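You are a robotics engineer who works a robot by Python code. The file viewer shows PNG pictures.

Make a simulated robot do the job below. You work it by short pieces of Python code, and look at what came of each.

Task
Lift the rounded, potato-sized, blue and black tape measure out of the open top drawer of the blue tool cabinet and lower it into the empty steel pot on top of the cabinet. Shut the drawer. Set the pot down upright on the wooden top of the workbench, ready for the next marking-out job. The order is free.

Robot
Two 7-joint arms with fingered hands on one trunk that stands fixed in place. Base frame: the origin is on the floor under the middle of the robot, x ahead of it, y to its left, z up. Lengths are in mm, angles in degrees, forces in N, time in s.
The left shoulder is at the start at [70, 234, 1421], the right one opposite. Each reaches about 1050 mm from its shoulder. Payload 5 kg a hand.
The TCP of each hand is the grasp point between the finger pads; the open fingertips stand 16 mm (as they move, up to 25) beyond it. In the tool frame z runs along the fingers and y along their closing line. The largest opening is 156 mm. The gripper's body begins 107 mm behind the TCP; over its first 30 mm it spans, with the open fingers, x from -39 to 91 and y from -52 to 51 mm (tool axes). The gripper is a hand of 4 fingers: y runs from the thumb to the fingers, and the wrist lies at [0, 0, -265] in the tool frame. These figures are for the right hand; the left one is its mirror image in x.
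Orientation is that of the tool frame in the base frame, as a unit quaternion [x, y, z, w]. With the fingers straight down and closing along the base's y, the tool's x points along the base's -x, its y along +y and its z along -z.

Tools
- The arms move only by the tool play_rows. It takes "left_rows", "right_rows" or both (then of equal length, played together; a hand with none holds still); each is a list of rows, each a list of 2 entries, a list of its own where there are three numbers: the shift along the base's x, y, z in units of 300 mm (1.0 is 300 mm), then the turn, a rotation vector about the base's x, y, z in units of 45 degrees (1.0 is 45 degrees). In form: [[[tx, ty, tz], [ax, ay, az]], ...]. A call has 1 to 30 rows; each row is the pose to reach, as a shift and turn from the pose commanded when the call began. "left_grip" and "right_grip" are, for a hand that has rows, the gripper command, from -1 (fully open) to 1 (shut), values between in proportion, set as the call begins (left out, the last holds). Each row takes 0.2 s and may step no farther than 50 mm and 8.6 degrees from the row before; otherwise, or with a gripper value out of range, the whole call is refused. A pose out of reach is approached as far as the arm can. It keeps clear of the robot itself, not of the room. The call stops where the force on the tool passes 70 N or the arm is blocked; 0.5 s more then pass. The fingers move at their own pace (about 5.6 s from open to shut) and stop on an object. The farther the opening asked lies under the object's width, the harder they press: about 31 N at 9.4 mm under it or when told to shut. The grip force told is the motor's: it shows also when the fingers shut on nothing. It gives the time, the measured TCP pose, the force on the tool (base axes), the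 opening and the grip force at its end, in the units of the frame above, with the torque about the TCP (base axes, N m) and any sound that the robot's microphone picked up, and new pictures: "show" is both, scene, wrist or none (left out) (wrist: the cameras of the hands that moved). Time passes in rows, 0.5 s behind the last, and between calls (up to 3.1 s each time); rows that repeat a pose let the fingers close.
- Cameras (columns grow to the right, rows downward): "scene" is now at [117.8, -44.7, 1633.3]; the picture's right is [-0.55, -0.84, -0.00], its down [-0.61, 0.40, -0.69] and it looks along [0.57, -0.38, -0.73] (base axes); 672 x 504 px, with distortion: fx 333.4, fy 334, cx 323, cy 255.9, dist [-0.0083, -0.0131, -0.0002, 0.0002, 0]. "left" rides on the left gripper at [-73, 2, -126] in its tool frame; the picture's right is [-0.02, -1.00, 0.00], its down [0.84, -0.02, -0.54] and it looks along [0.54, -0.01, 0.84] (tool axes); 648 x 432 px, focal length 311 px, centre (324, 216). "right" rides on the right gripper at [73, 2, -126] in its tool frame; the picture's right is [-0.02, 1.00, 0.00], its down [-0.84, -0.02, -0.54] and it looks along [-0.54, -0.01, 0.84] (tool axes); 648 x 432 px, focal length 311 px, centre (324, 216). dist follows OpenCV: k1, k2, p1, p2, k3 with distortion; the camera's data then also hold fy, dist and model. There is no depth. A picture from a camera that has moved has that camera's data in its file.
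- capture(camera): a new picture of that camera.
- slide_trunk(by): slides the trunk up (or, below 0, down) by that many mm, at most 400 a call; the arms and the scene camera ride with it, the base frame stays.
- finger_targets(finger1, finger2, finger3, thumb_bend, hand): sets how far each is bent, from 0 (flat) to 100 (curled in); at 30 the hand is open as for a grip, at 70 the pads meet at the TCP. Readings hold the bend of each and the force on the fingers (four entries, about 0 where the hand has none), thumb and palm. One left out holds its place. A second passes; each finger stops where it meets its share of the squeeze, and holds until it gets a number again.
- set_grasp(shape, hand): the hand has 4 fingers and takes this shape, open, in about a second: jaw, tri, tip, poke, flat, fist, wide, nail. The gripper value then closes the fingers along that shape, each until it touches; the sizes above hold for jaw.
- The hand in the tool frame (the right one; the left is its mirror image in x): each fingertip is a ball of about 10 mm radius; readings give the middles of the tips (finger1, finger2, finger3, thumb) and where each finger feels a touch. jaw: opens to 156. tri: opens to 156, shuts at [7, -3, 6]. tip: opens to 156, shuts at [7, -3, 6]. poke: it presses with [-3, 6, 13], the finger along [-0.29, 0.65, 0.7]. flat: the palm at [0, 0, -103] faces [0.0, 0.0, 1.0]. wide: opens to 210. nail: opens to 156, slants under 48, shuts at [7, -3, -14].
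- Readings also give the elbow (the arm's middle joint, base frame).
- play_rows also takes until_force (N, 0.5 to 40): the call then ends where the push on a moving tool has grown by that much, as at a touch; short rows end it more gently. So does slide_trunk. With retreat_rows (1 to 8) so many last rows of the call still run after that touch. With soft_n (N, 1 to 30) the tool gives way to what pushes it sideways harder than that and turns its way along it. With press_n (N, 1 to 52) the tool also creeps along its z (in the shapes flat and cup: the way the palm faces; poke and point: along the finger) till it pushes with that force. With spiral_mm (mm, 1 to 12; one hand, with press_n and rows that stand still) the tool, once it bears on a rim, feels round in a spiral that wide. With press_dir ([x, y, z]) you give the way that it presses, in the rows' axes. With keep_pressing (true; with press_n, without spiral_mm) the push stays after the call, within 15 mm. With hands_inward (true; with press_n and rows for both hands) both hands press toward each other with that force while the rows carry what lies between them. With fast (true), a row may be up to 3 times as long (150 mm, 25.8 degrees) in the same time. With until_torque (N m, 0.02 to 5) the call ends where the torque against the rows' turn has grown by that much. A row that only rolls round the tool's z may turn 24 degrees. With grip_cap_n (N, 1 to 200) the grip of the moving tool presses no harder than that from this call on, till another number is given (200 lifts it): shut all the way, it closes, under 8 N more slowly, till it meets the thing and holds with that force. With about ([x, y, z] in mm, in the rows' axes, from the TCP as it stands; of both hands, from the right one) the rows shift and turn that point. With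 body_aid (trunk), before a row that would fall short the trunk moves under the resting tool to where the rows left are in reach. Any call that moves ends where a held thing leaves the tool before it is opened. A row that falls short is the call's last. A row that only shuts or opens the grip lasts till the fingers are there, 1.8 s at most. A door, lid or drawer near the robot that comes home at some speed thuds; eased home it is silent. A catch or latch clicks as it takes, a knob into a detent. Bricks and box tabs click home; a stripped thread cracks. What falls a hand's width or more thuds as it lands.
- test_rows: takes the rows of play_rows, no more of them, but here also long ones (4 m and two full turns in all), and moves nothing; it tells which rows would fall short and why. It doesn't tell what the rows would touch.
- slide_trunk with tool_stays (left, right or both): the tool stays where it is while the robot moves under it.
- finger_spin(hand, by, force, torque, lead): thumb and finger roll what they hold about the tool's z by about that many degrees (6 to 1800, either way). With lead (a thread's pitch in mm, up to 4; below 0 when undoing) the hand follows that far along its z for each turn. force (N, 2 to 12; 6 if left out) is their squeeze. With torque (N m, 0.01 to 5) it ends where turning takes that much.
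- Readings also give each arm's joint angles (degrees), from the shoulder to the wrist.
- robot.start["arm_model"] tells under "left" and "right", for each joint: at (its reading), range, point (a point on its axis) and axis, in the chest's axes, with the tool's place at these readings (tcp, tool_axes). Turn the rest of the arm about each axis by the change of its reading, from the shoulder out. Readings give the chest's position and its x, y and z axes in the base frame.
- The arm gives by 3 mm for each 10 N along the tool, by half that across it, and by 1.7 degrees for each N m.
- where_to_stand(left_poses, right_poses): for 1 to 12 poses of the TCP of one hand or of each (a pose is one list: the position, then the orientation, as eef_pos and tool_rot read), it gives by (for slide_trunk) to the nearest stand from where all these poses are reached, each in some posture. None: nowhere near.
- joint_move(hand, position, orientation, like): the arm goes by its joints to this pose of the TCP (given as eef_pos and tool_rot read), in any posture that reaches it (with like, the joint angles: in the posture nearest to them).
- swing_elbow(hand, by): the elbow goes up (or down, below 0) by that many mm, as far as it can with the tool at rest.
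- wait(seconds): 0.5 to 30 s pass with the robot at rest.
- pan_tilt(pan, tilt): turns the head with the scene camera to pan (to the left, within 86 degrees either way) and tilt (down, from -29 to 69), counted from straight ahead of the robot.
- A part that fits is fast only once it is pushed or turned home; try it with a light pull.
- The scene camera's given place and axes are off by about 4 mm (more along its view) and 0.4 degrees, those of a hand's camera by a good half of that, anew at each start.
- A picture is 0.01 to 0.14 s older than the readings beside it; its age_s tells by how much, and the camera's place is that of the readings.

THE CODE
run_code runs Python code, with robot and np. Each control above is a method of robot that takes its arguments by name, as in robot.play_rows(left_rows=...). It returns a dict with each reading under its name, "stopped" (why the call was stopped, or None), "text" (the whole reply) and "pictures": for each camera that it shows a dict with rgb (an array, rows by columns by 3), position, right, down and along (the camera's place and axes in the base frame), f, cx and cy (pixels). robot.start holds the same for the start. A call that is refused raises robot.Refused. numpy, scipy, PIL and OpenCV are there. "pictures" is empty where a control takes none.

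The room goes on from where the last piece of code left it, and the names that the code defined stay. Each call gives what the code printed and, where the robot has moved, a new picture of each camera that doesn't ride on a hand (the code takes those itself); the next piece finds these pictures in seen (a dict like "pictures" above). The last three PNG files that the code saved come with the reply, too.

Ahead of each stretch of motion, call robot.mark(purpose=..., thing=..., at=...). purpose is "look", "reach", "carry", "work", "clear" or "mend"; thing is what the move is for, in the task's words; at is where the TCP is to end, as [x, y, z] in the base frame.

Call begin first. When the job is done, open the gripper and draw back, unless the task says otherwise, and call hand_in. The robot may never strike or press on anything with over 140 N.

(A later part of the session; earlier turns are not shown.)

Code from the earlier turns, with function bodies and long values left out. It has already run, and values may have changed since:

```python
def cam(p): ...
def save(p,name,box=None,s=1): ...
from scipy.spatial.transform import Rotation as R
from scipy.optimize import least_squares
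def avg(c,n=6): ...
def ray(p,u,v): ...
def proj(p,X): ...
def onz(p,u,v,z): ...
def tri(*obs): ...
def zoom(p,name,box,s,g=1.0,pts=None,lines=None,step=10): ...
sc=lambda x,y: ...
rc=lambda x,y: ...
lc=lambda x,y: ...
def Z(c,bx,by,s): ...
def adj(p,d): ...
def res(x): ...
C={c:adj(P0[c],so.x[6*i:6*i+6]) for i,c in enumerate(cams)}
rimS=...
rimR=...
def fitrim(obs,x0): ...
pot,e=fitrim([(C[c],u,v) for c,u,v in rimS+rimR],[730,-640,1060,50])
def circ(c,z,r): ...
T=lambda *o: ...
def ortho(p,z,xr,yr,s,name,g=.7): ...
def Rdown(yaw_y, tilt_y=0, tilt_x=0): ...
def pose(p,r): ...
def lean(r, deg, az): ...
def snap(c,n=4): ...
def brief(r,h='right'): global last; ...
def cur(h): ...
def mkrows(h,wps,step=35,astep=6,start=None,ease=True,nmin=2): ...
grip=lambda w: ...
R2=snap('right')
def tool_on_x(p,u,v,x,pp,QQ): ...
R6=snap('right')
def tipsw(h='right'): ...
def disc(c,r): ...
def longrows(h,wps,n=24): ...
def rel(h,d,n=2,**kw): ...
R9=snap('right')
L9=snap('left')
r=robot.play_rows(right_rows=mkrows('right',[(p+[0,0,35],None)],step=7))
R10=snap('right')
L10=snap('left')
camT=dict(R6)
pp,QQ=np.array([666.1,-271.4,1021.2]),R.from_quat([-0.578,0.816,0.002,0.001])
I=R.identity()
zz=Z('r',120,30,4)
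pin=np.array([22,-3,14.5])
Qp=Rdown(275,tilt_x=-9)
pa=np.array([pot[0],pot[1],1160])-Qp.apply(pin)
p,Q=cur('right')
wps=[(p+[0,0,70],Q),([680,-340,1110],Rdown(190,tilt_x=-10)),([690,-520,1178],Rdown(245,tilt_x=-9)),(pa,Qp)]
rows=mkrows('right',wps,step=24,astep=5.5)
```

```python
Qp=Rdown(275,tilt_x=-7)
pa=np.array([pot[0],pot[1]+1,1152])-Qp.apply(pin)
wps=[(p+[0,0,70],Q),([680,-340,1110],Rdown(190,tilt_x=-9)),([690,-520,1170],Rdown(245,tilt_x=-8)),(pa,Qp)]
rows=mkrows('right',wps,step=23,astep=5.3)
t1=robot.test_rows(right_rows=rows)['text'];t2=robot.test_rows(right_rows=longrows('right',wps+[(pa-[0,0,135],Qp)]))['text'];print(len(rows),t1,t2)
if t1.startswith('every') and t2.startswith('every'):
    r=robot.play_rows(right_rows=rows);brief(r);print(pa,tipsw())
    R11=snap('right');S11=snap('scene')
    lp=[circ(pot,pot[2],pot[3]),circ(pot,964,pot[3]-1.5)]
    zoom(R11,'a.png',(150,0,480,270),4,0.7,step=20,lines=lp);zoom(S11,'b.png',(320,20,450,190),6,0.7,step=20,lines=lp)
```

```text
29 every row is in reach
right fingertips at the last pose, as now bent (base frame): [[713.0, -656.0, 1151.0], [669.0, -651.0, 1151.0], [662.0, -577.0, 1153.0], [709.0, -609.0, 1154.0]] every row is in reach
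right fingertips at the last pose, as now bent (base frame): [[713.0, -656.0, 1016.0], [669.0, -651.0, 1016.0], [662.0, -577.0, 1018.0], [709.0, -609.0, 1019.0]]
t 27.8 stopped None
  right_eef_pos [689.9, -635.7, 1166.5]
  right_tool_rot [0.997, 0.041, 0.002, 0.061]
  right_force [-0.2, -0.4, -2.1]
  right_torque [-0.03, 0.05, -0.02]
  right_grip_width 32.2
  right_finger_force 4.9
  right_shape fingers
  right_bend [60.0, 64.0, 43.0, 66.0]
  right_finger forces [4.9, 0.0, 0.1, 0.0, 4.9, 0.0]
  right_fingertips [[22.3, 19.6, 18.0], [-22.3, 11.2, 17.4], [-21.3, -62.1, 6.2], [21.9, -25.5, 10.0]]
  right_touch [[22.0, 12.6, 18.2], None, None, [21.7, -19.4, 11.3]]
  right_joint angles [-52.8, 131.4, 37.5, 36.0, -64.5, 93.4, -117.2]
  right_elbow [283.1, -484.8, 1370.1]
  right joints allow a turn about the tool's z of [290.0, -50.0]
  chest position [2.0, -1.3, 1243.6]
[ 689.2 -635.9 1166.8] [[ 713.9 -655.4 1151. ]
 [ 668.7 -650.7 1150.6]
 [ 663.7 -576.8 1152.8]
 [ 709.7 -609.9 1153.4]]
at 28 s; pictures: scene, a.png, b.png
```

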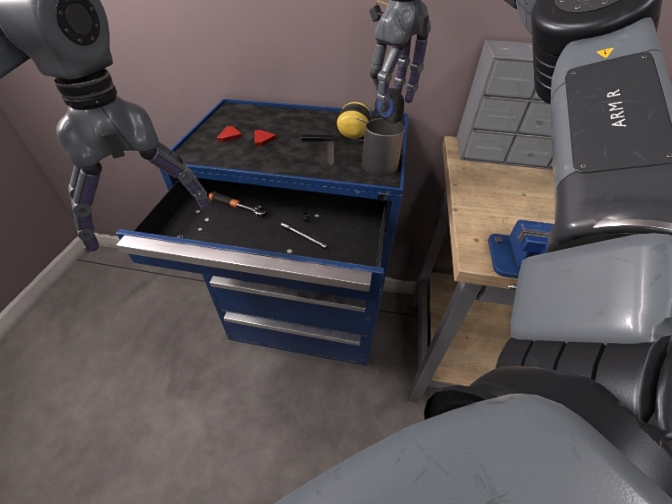

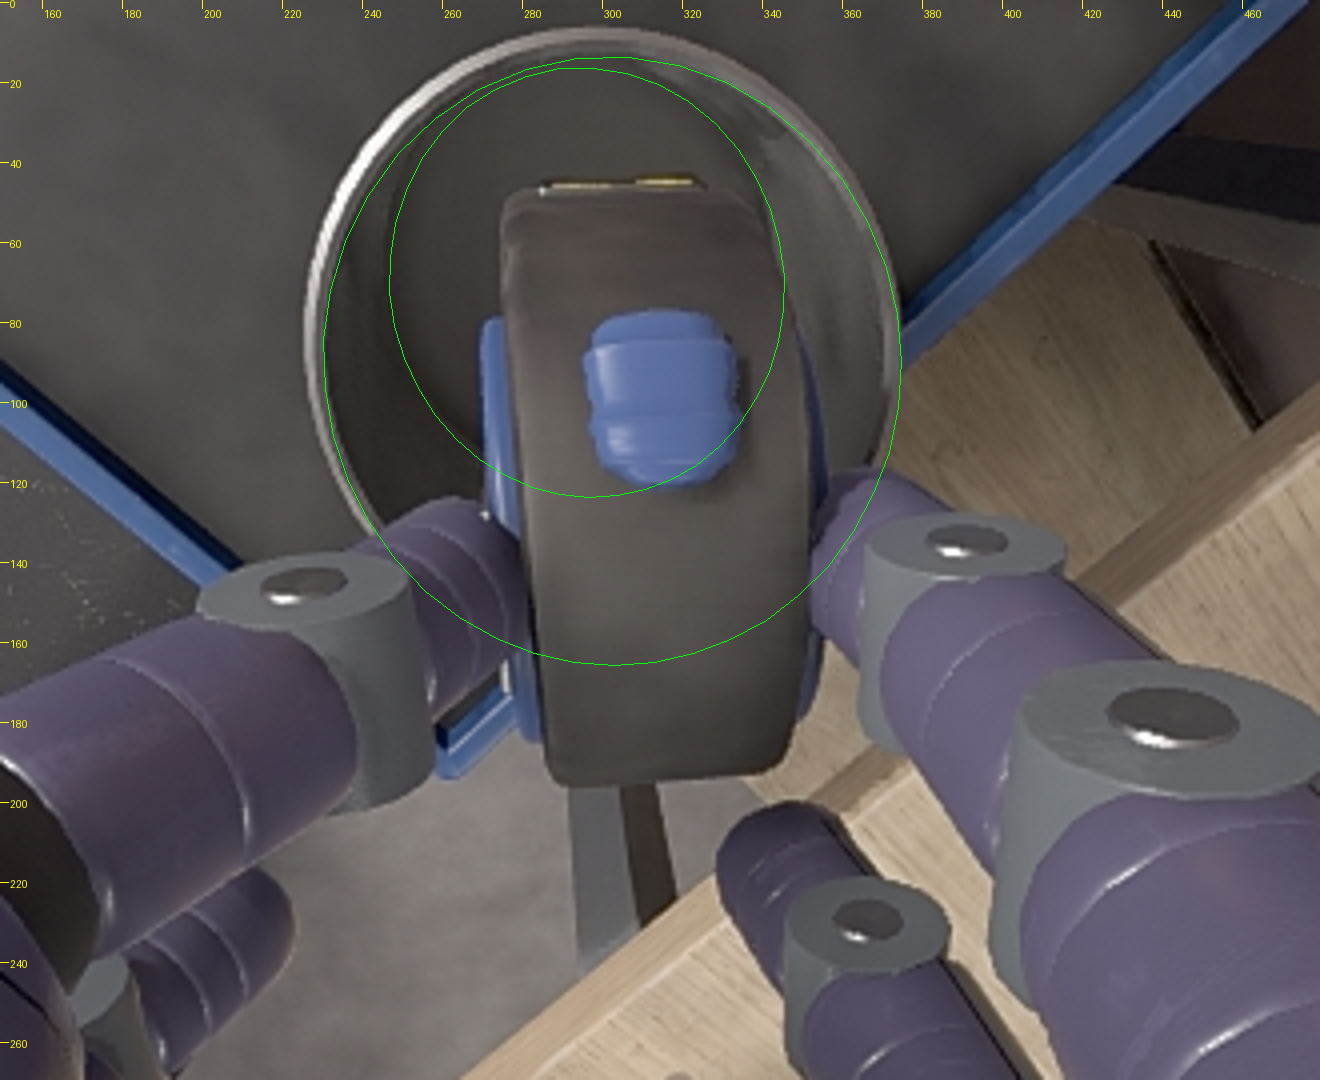

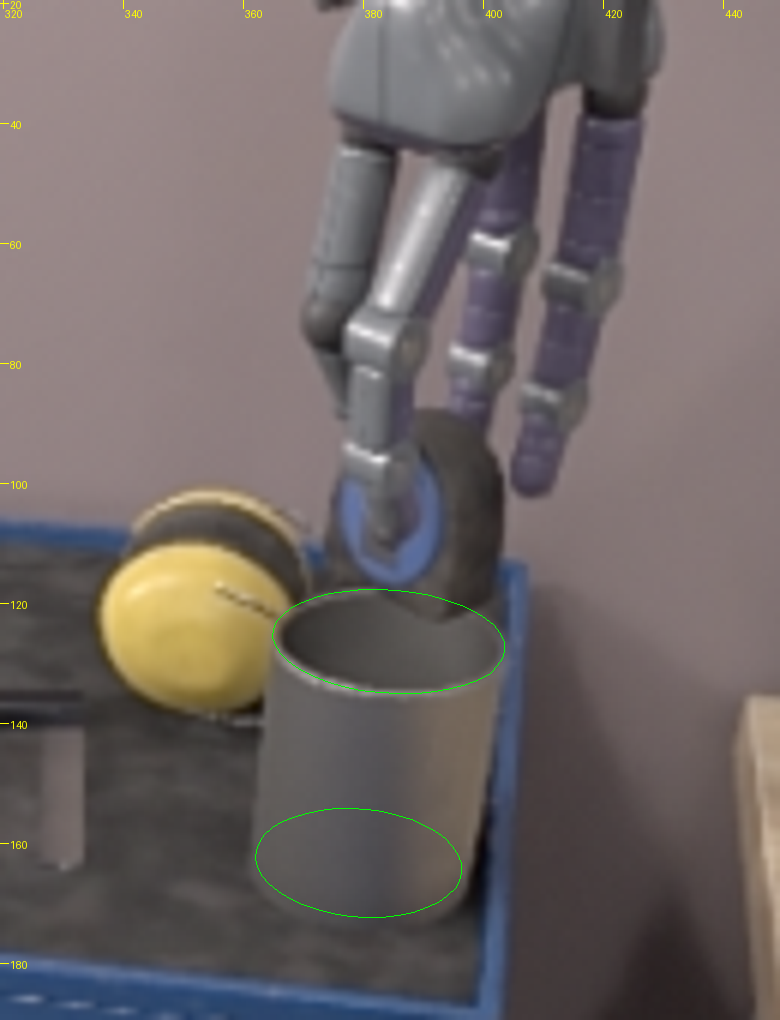

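```python
z1=Z('r',150,0,4)
rim=[(R11,*z1(*q)[1:]) for q in [(378,532),(340,460),(313,350),(320,250),(360,160),(420,97),(500,54),(600,37),(700,57),(790,122),(855,210),(890,310),(893,380),(873,462)]]
print(fitrim(rim+[(C[c],u,v) for c,u,v in rimS+rimR],pot))
for z in(1067,1070,1073):
    s=least_squares(lambda x:[np.linalg.norm(onz(p_,u,v,z)[:2]-x[:2])-x[2] for p_,u,v in rim],[711,-634,49]);print(z,s.x,np.round(s.fun,1))
p,Q=cur('right')
print('cam by reading',p+Q.apply(camT['position']),R11['position'])
print('hook',onz(R11,*z1(620,181)[1:],1100),onz(R11,*z1(505,195)[1:],1100),onz(R11,*z1(740,190)[1:],1100))
print('pinch',p+Q.apply(pin))
zb=Z('s',320,20,6)
for n,q in dict(bottomback=(440,619),top=(430,409),rear=(503,520)).items():
    o,d=ray(S11,*zb(*q)[1:]);print(n,[o+d*(x-o[0])/d[0] for x in(675,690,711)])
```

```text
(array([ 712. , -633.3, 1069.3,   49.2]), array([-0.5, -0.4,  0.8,  2. ,  2.3,  2.1,  1.6,  1.2,  0.8, -0.6, -1.3,
       -1.1, -1.1, -1.7, -2.1, -1.5,  0.1,  1.1,  1.1,  0.8,  1.4,  0.7,
        0.1,  0.1, -1.2, -2.8, -0.1,  1.7,  1.8, -0.1, -0.9, -1. , -0.6,
       -0.7, -0.7, -0. , -0.4, -1. ]))
1067 [ 713.2 -632.1   49.2] [-0.3 -0.7 -0.2  0.6  0.7  0.4 -0.  -0.1 -0.1 -0.8 -0.7  0.2  0.6  0.5]
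1070 [ 713.8 -631.9   48.6] [-0.3 -0.7 -0.2  0.5  0.7  0.4 -0.  -0.1 -0.1 -0.8 -0.7  0.2  0.6  0.4]
1073 [ 714.4 -631.7   47.9] [-0.3 -0.7 -0.2  0.5  0.7  0.4 -0.  -0.1 -0.1 -0.8 -0.7  0.2  0.6  0.4]
cam by reading [ 760.7 -617.7 1291.4] [ 758.  -617.7 1291.3]
hook [ 745.6 -630.9 1100. ] [ 743.2 -615.4 1100. ] [ 745.3 -647.3 1100. ]
pinch [ 711.7 -632.7 1151.7]
bottomback [array([ 675. , -625.9, 1094.4]), array([ 690. , -641.2, 1084.8]), array([ 711. , -662.7, 1071.5])]
top [array([ 675. , -604.2, 1179.5]), array([ 690. , -618.9, 1172.2]), array([ 711. , -639.5, 1162. ])]
rear [array([ 675. , -652.6, 1128.1]), array([ 690. , -668.6, 1119.4]), array([ 711. , -691. , 1107.3])]
at 28 s; pictures: none, as the robot has not moved
```

```python
rows=mkrows('right',[(p+[5,0,-16],None),(p+[5.3,-1.5,-60],None)],step=9)
r=robot.play_rows(right_rows=rows);brief(r);print(tipsw())
R12=snap('right');S12=snap('scene')
pot2=np.array([713.6,-632,1069.5,48.7])
lp=[circ(pot2,pot2[2],pot2[3])]
zoom(R12,'a.png',(150,0,480,270),4,0.7,step=20,lines=lp);zoom(S12,'b.png',(320,20,450,190),6,0.7,step=20,lines=lp)
if r['stopped'] is None and r['right_force'][2]<0.5:
    r=robot.finger_targets(finger2=44,hand='right');brief(r);print(tipsw())
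    R13=snap('right');zoom(R13,'c.png',(150,0,480,270),4,0.7,step=20,lines=lp)
```

```text
t 30.1 stopped None
  right_eef_pos [694.1, -637.1, 1106.0]
  right_tool_rot [0.997, 0.041, 0.002, 0.061]
  right_force [0.8, 0.1, -2.7]
  right_torque [0.0, 0.07, -0.02]
  right_grip_width 32.2
  right_finger_force 5.1
  right_shape fingers
  right_bend [60.0, 64.0, 43.0, 66.0]
  right_finger forces [4.9, 0.0, 0.0, 0.0, 4.8, 0.1]
  right_fingertips [[22.3, 19.6, 18.0], [-22.3, 11.2, 17.4], [-21.3, -62.1, 6.2], [21.9, -25.5, 10.0]]
  right_touch [[22.1, 13.1, 18.4], None, None, [22.0, -18.3, 11.2]]
  right_joint angles [-56.0, 129.4, 36.4, 39.7, -63.6, 87.7, -115.3]
  right_elbow [281.7, -491.9, 1356.0]
  right joints allow a turn about the tool's z of [290.0, -50.0]
  chest position [2.1, -1.5, 1243.6]
[[ 718.1 -656.8 1090.5]
 [ 672.9 -652.1 1090.1]
 [ 667.9 -578.2 1092.3]
 [ 713.9 -611.3 1092.9]]
t 31.0 stopped None
  right_eef_pos [695.1, -636.8, 1108.7]
  right_tool_rot [0.997, 0.041, 0.002, 0.061]
  right_force [0.7, 0.2, -2.4]
  right_mean force [0.04, -0.04, -2.61]
  right_torque [-0.03, 0.01, 0.04]
  right_grip_width 32.2
  right_finger_force 4.4
  right_shape fingers
  right_bend [60.0, 57.0, 43.0, 66.0]
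  right_finger forces [4.9, 0.1, 0.0, 0.0, 4.9, 0.0]
  right_fingertips [[22.3, 19.6, 18.0], [-21.5, 27.0, 17.5], [-21.3, -62.1, 6.2], [21.9, -25.5, 10.0]]
  right_touch [[22.1, 12.7, 18.3], None, None, [21.8, -19.2, 9.9]]
  right_joint angles [-56.0, 129.5, 36.4, 39.8, -63.6, 87.7, -115.2]
  right_elbow [280.3, -492.9, 1354.2]
  chest position [2.0, -1.6, 1243.6]
[[ 719.1 -656.5 1093.2]
 [ 676.  -667.4 1094.6]
 [ 668.9 -577.9 1095. ]
 [ 714.9 -611.  1095.6]]
at 31 s; pictures: scene, a.png, b.png, c.png
```

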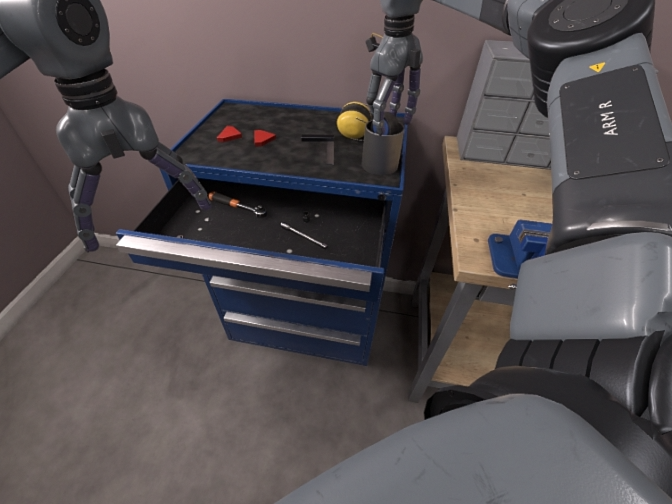

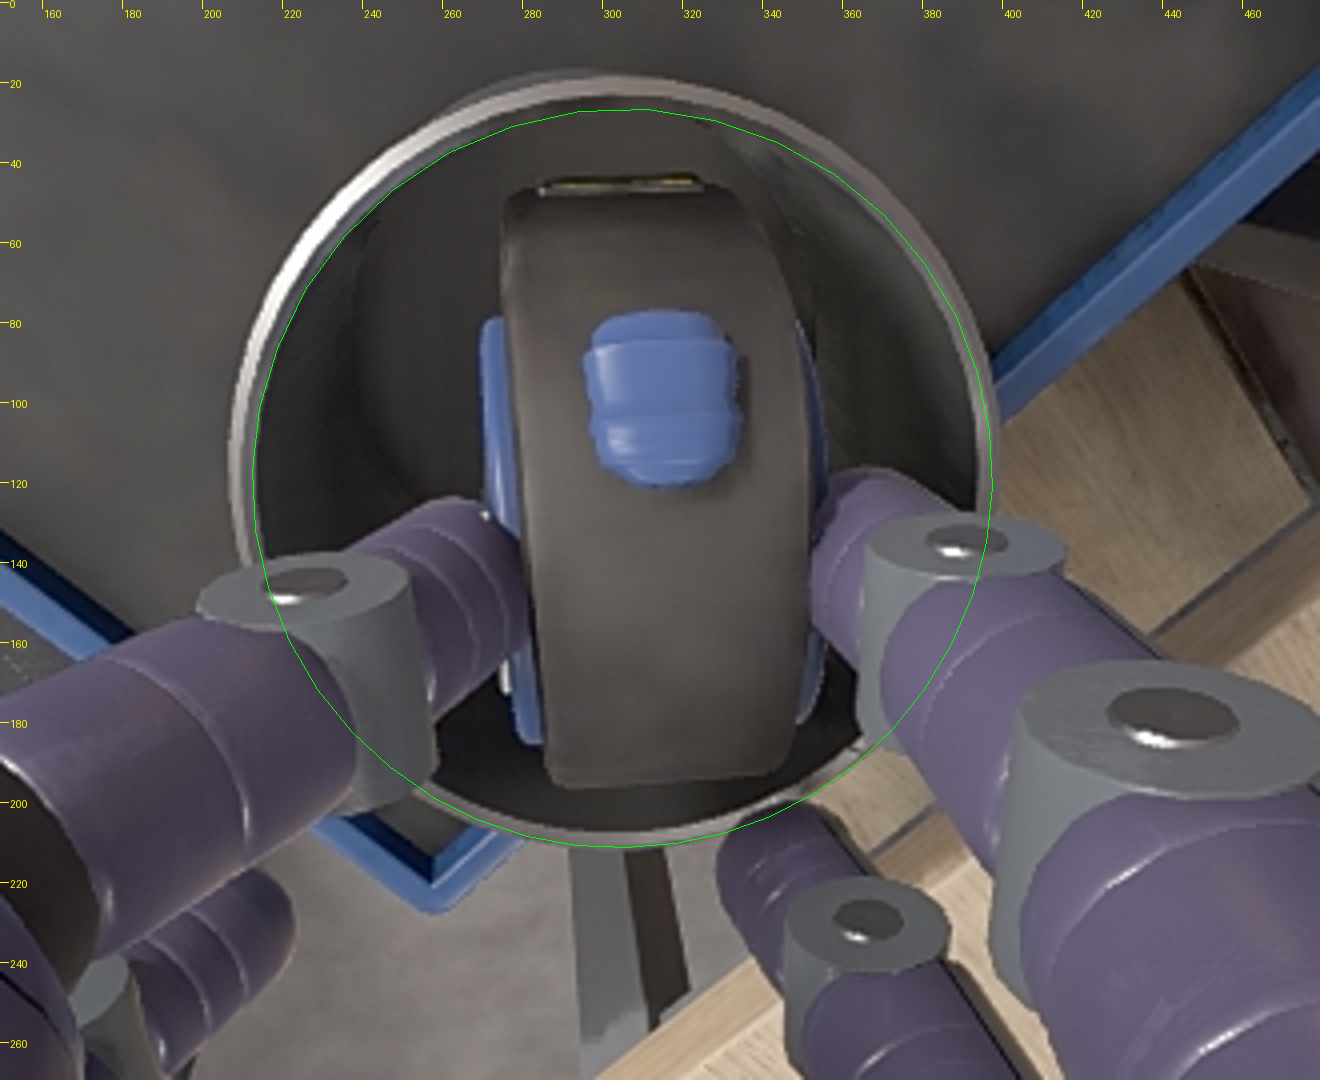

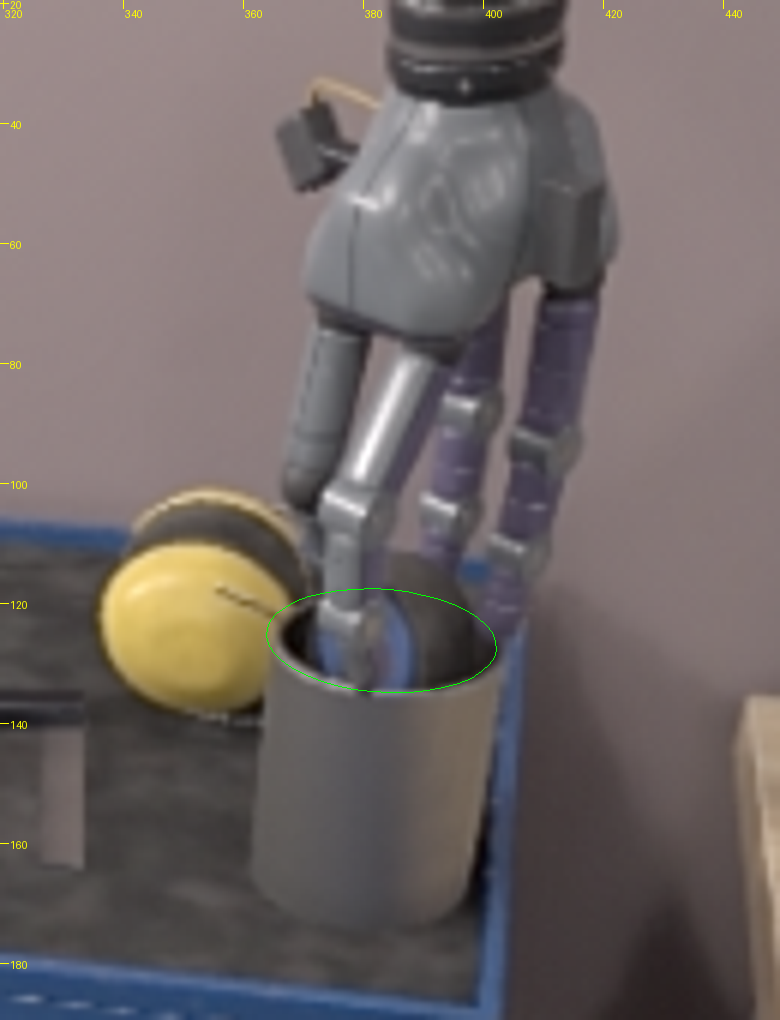

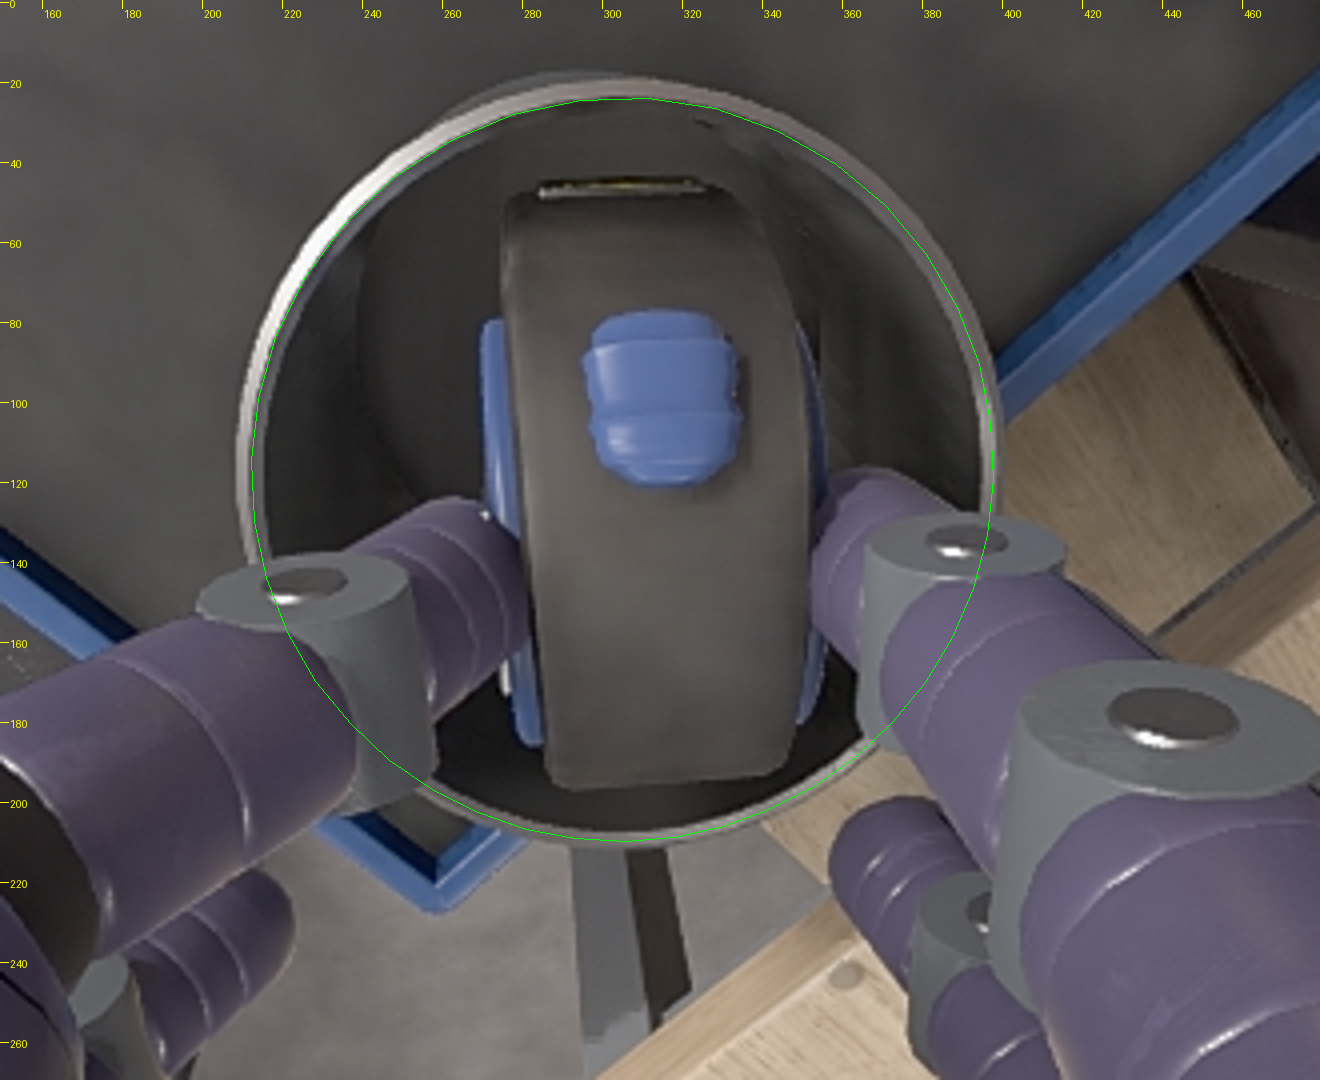

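```python
r=robot.finger_targets(finger2=38,hand='right');brief(r)
R13=snap('right');zoom(R13,'c.png',(150,0,480,270),4,0.7,step=20)
Tl=R.from_euler('x',-7,degrees=True)
camL=dict(camT)
for k in('position','right','down','along'): camL[k]=Tl.apply(camT[k])
def rimfit(pts):
    rim=[(camL,*z1(*q)[1:]) for q in pts]
    s=least_squares(lambda x:[np.linalg.norm(onz(p_,u,v,x[2])[:2]-x[:2])-49.1 for p_,u,v in rim],[22,0,40]);print(s.x,np.round(s.fun,1));return s.x
pc=rimfit([(250,560),(243,460),(255,350),(300,250),(380,165),(480,110),(610,86),(740,105),(860,170),(945,270),(985,380),(990,490),(860,750),(780,800),(640,838),(520,828),(430,787)])
tl=Tl.apply(r['right_fingertips']);print(tl,np.linalg.norm(tl[:,:2]-pc[:2],axis=1))
print('inner',onz(camL,*z1(251,460)[1:],pc[2]),onz(camL,*z1(981,460)[1:],pc[2]))
print('hook',onz(camL,*z1(620,178)[1:],66),onz(camL,*z1(740,192)[1:],66))
```

```text
t 31.9 stopped None
  right_eef_pos [695.1, -636.7, 1108.6]
  right_tool_rot [0.997, 0.041, 0.002, 0.061]
  right_force [1.6, 0.0, -2.9]
  right_mean force [0.02, 0.01, -2.91]
  right_torque [0.01, 0.04, 0.01]
  right_grip_width 32.2
  right_finger_force 5.3
  right_shape fingers
  right_bend [60.0, 50.0, 43.0, 66.0]
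  right_finger forces [4.9, 0.0, 0.0, 0.1, 4.9, 0.0]
  right_fingertips [[22.3, 19.6, 18.0], [-21.7, 46.2, 13.9], [-21.3, -62.1, 6.2], [21.9, -25.5, 10.0]]
  right_touch [[22.0, 13.9, 17.8], None, None, [21.8, -18.5, 10.5]]
  right_joint angles [-56.0, 129.5, 36.4, 39.8, -63.6, 87.7, -115.2]
  right_elbow [280.3, -492.9, 1354.2]
  chest position [2.1, -1.6, 1243.6]
[21.2 -2.9 37.8] [ 0.4 -0.4  0.1  0.3  0.1 -0.2 -0.4 -0.2  0.1  0.3  0.1 -0.2  0.2 -0.2
 -0.   0.3 -0.4]
[[ 22.3  21.6  15.5]
 [-21.7  47.5   8.2]
 [-21.3 -60.9  13.7]
 [ 21.9 -24.1  13. ]] [24.6 66.3 71.9 21.2]
inner [ 31.7 -49.6  37.8] [26.7 44.3 37.8]
hook [59.1 -0.2 66. ] [57.  16.1 66. ]
at 32 s; pictures: scene, c.png
```

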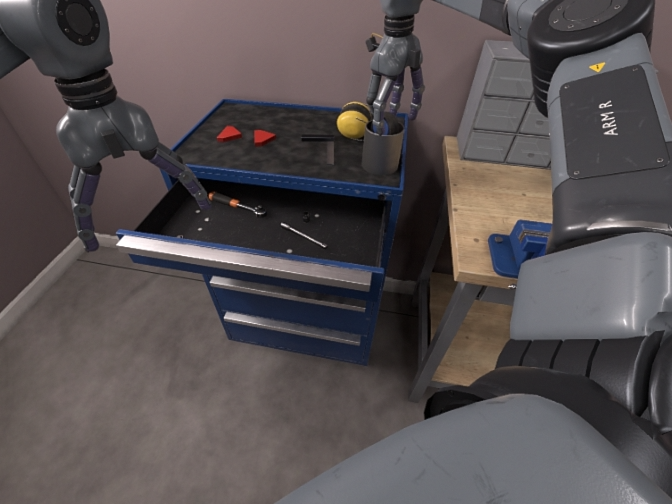

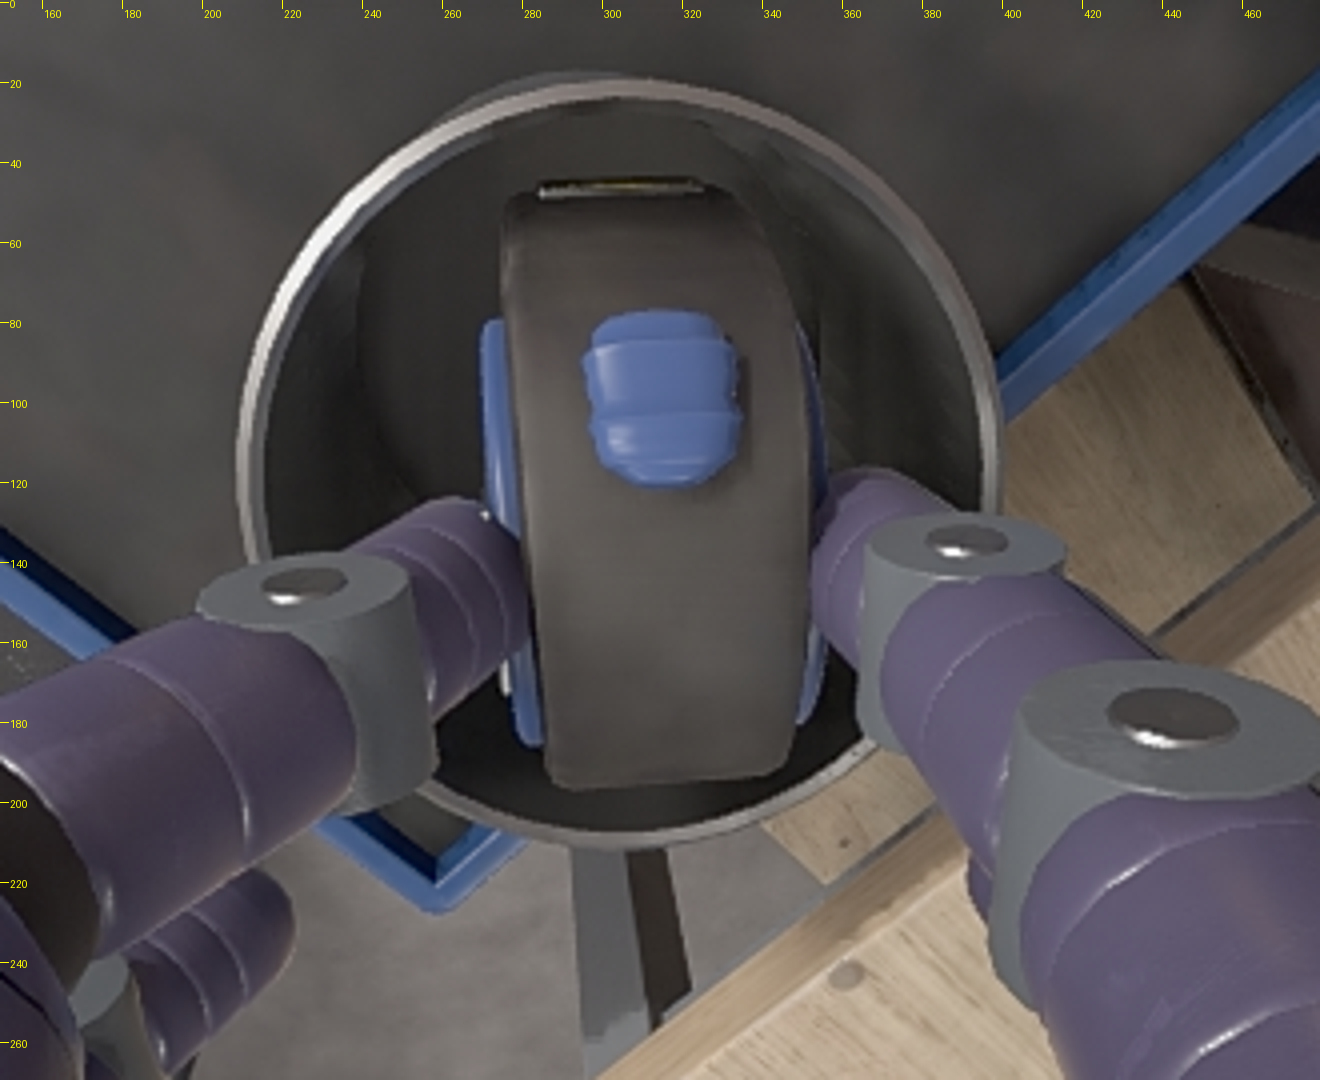

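```python
p,Q=cur('right');y2=np.array([np.cos(np.radians(275)),np.sin(np.radians(275)),0]);x2=np.array([np.cos(np.radians(5)),np.sin(np.radians(5)),0])
rows=mkrows('right',[(p+2.5*y2-.5*x2+[0,0,-35],None),(p+4*y2-.5*x2+[0,0,-55],None)],step=8)
r=robot.play_rows(right_rows=rows);brief(r);print(tipsw())
R14=snap('right');S14=snap('scene')
zoom(R14,'a.png',(150,0,480,290),4,0.7,step=20);zoom(S14,'b.png',(320,20,450,190),6,0.7,step=20,lines=lp)
```

```text
t 34.0 stopped None
  right_eef_pos [694.2, -641.2, 1052.6]
  right_tool_rot [0.997, 0.041, 0.002, 0.061]
  right_force [-0.4, -1.0, -1.3]
  right_torque [0.07, 0.02, -0.01]
  right_grip_width 32.1
  right_finger_force 6.9
  right_shape fingers
  right_bend [60.0, 48.0, 43.0, 66.0]
  right_finger forces [6.3, 0.0, 0.0, 0.1, 7.4, 0.0]
  right_fingertips [[22.3, 19.6, 18.0], [-22.1, 50.1, 13.3], [-21.3, -62.1, 6.2], [21.9, -25.5, 10.0]]
  right_touch [[22.3, 14.0, 18.3], None, None, [21.8, -18.1, 10.9]]
  right_joint angles [-59.1, 128.0, 35.1, 42.1, -62.2, 82.5, -114.4]
  right_elbow [281.1, -502.2, 1337.5]
  right joints allow a turn about the tool's z of [290.0, -60.0]
  chest position [1.9, -1.3, 1243.1]
[[ 718.2 -660.9 1037.1]
 [ 676.4 -694.2 1045.5]
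 [ 668.  -582.3 1038.9]
 [ 714.  -615.4 1039.5]]
at 34 s; pictures: scene, a.png, b.png
```

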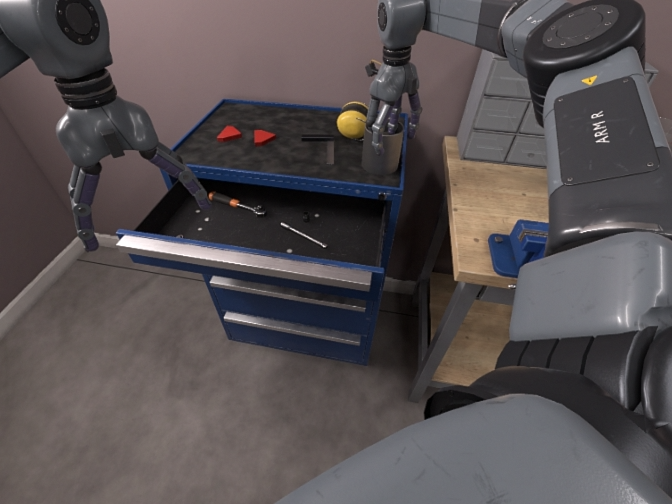

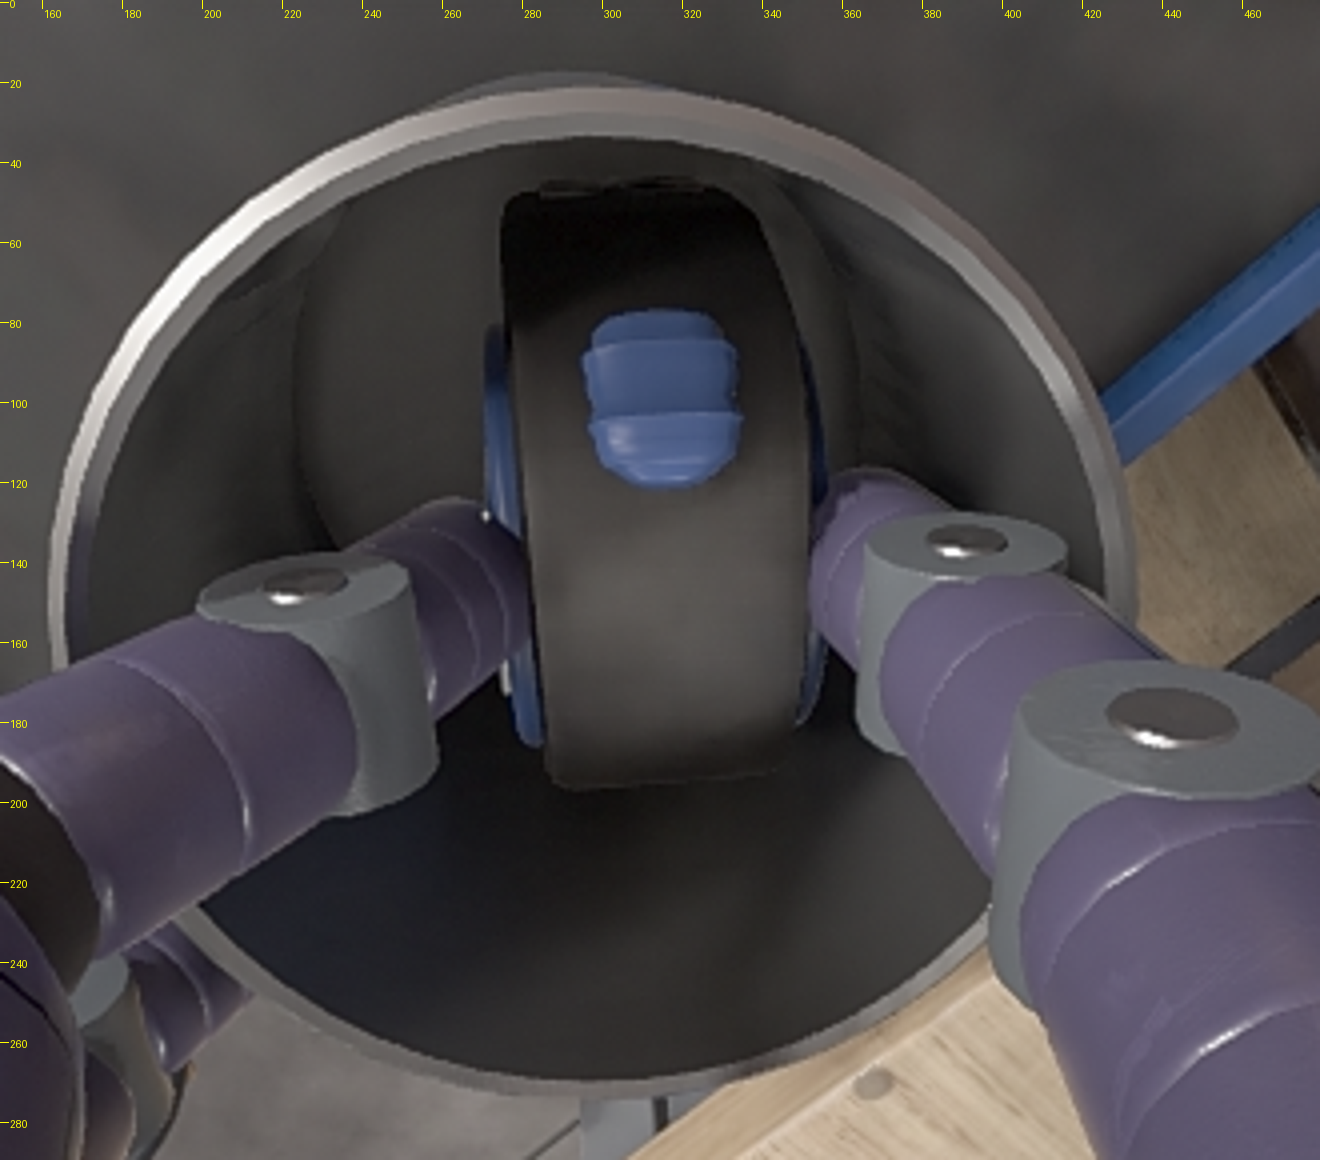

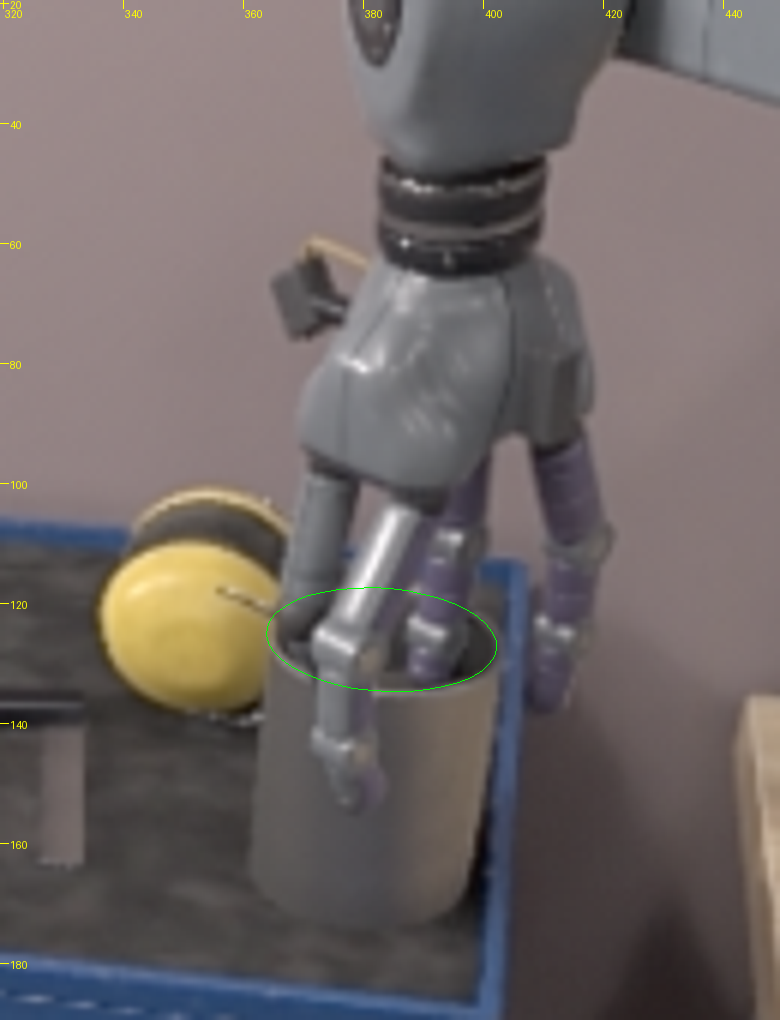

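```python
r=robot.finger_targets(thumb_bend=60,hand='right');brief(r);print(tipsw())
R15=snap('right');S15=snap('scene')
zoom(R15,'a.png',(150,0,480,290),4,0.6,step=20);zoom(S15,'b.png',(320,20,450,190),6,0.7,step=20,lines=lp)
```

```text
t 34.9 stopped None
  right_eef_pos [693.9, -640.8, 1057.4]
  right_tool_rot [0.998, 0.04, 0.006, 0.057]
  right_force [-0.1, -2.4, 6.1]
  right_mean force [0.46, -1.42, 2.82]
  right_torque [0.4, -0.08, -0.03]
  right_grip_width 36.7
  right_finger_force 11.6
  right_shape fingers
  right_bend [68.0, 38.0, 43.0, 56.0]
  right_finger forces [10.1, 0.1, 0.1, 0.0, 13.4, 0.1]
  right_fingertips [[21.7, 5.3, 15.3], [-22.0, 72.5, 6.5], [-21.3, -62.1, 6.2], [22.2, -46.3, 10.5]]
  right_touch [[22.5, 28.1, -10.7], None, None, [22.2, -64.0, -19.9]]
  right_joint angles [-58.9, 127.8, 35.4, 41.9, -61.9, 82.7, -114.6]
  right_elbow [281.0, -498.7, 1338.5]
  chest position [0.0, 0.3, 1243.5]
[[ 716.2 -646.  1043. ]
 [ 677.8 -715.1 1059.1]
 [ 667.9 -581.7 1044. ]
 [ 712.5 -594.4 1041.8]]
at 35 s; pictures: scene, a.png, b.png
```

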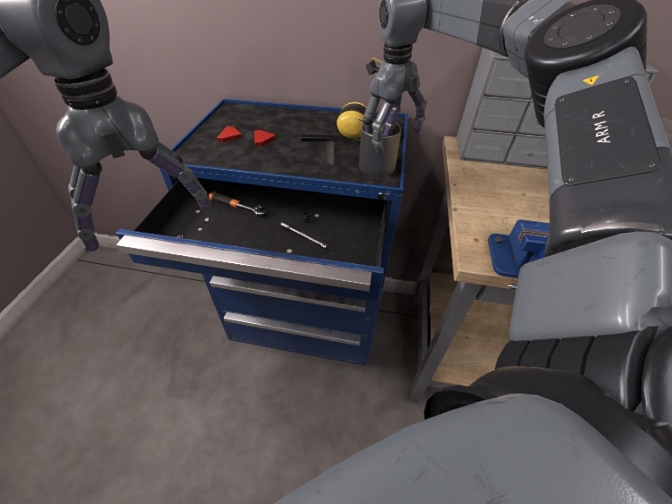

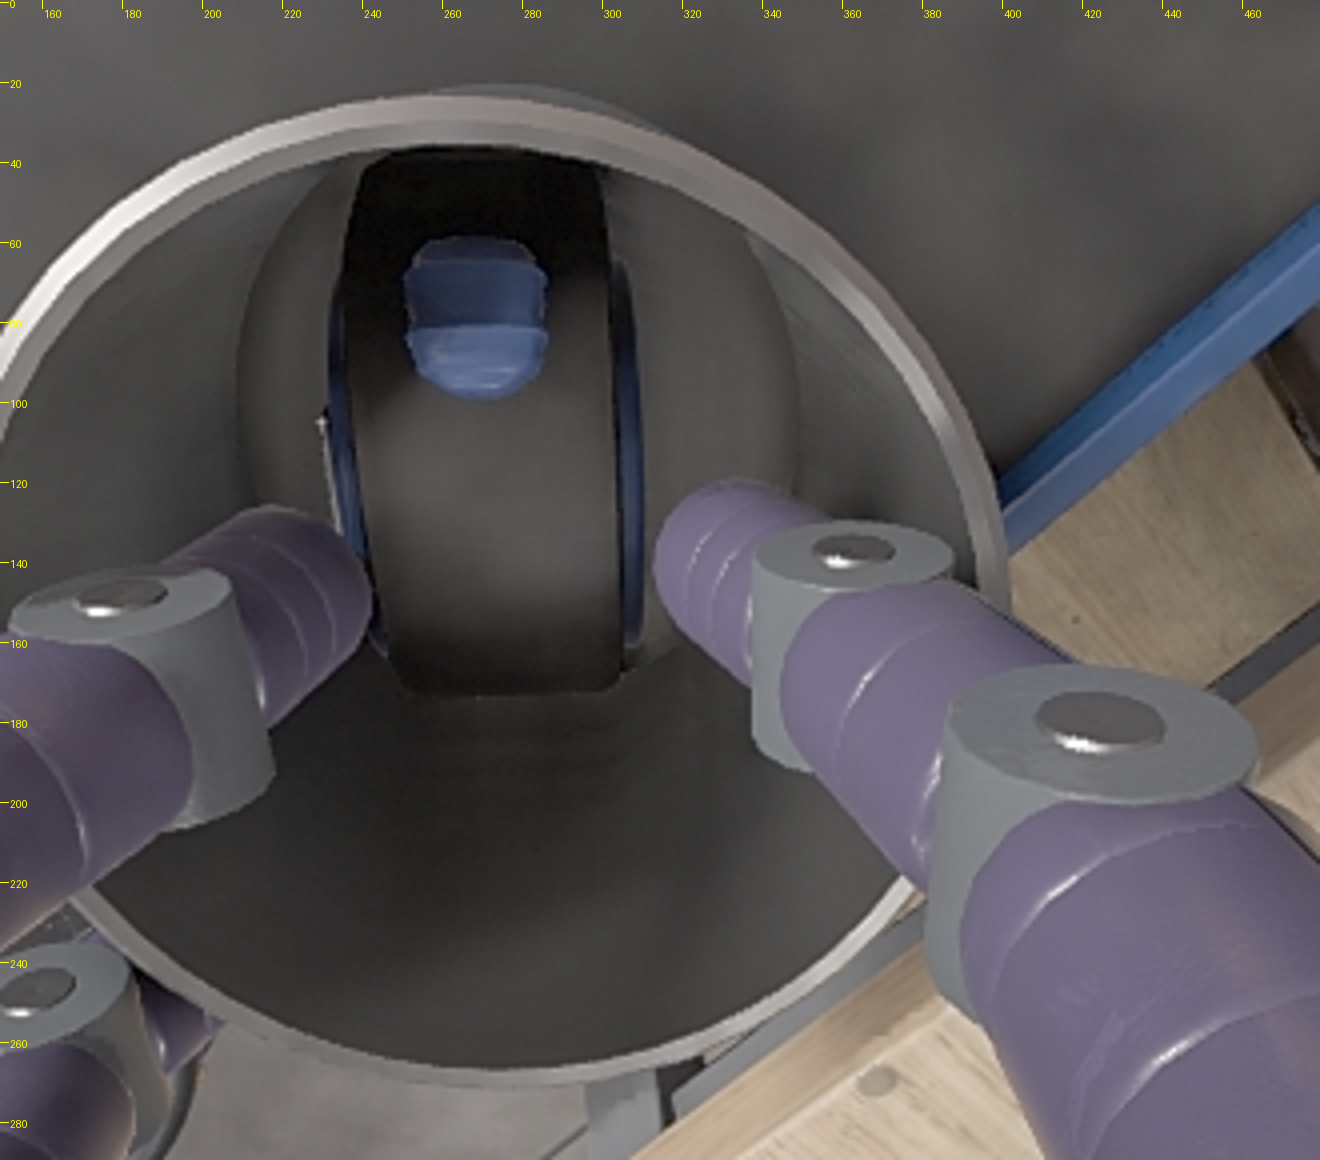

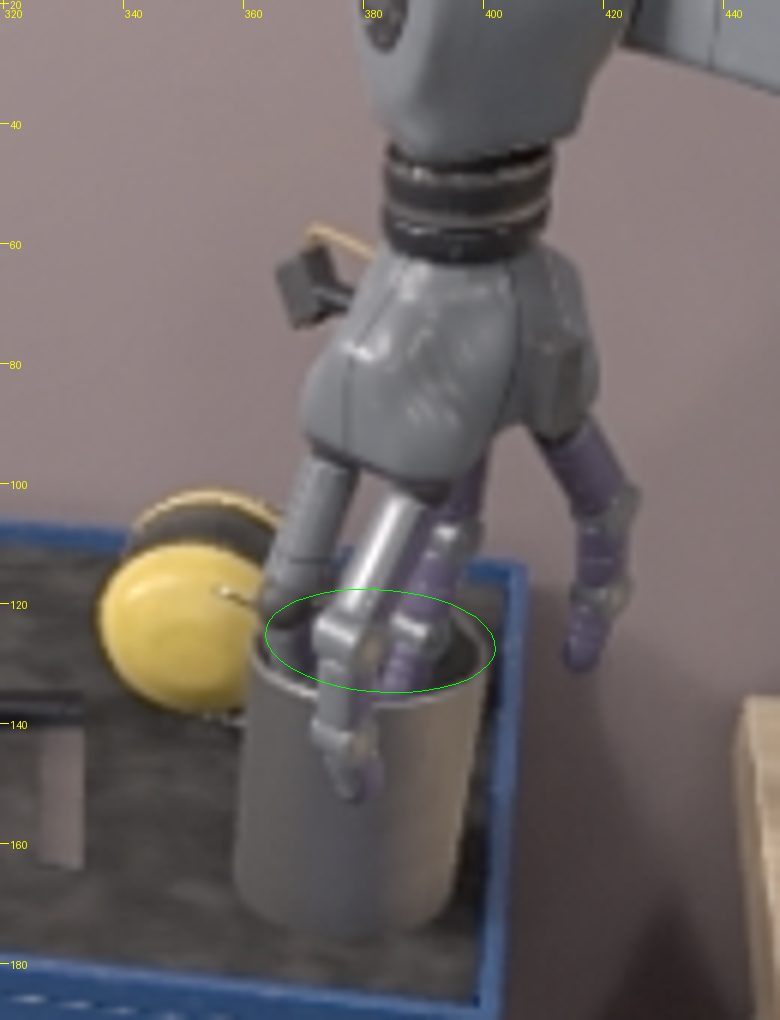

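```python
robot.mark(purpose="clear",thing="tape measure",at=[695,-635,1120])
r=robot.finger_targets(thumb_bend=64,hand='right');brief(r);print(tipsw())
R16=snap('right');S16=snap('scene')
zoom(R16,'a.png',(120,0,450,290),4,0.6,step=20);zoom(S16,'b.png',(320,20,450,190),6,0.7,step=20,lines=lp)
```

```text
t 36.0 stopped None
  right_eef_pos [694.4, -640.5, 1052.4]
  right_tool_rot [0.997, 0.041, 0.002, 0.062]
  right_force [0.0, 1.3, -0.1]
  right_mean force [0.07, 0.1, 1.48]
  right_torque [-0.03, 0.02, -0.01]
  right_grip_width 22.2
  right_finger_force 0.0
  right_shape fingers
  right_bend [60.0, 38.0, 43.0, 65.0]
  right_finger forces [0.7, 0.0, 0.1, 0.0, 0.0, 0.0]
  right_fingertips [[21.2, 19.0, 17.7], [-22.0, 72.5, 6.5], [-21.3, -62.1, 6.2], [21.9, -15.5, 3.8]]
  right_touch [[23.3, 37.0, -12.5], None, None, None]
  right_joint angles [-58.9, 127.8, 35.0, 42.5, -62.4, 82.4, -114.2]
  right_elbow [281.0, -498.7, 1338.5]
  chest position [1.0, -0.2, 1243.3]
[[ 717.2 -659.7 1037.2]
 [ 678.4 -714.8 1055. ]
 [ 668.2 -581.6 1038.6]
 [ 715.  -623.8 1046.7]]
at 36 s; pictures: scene, a.png, b.png
```

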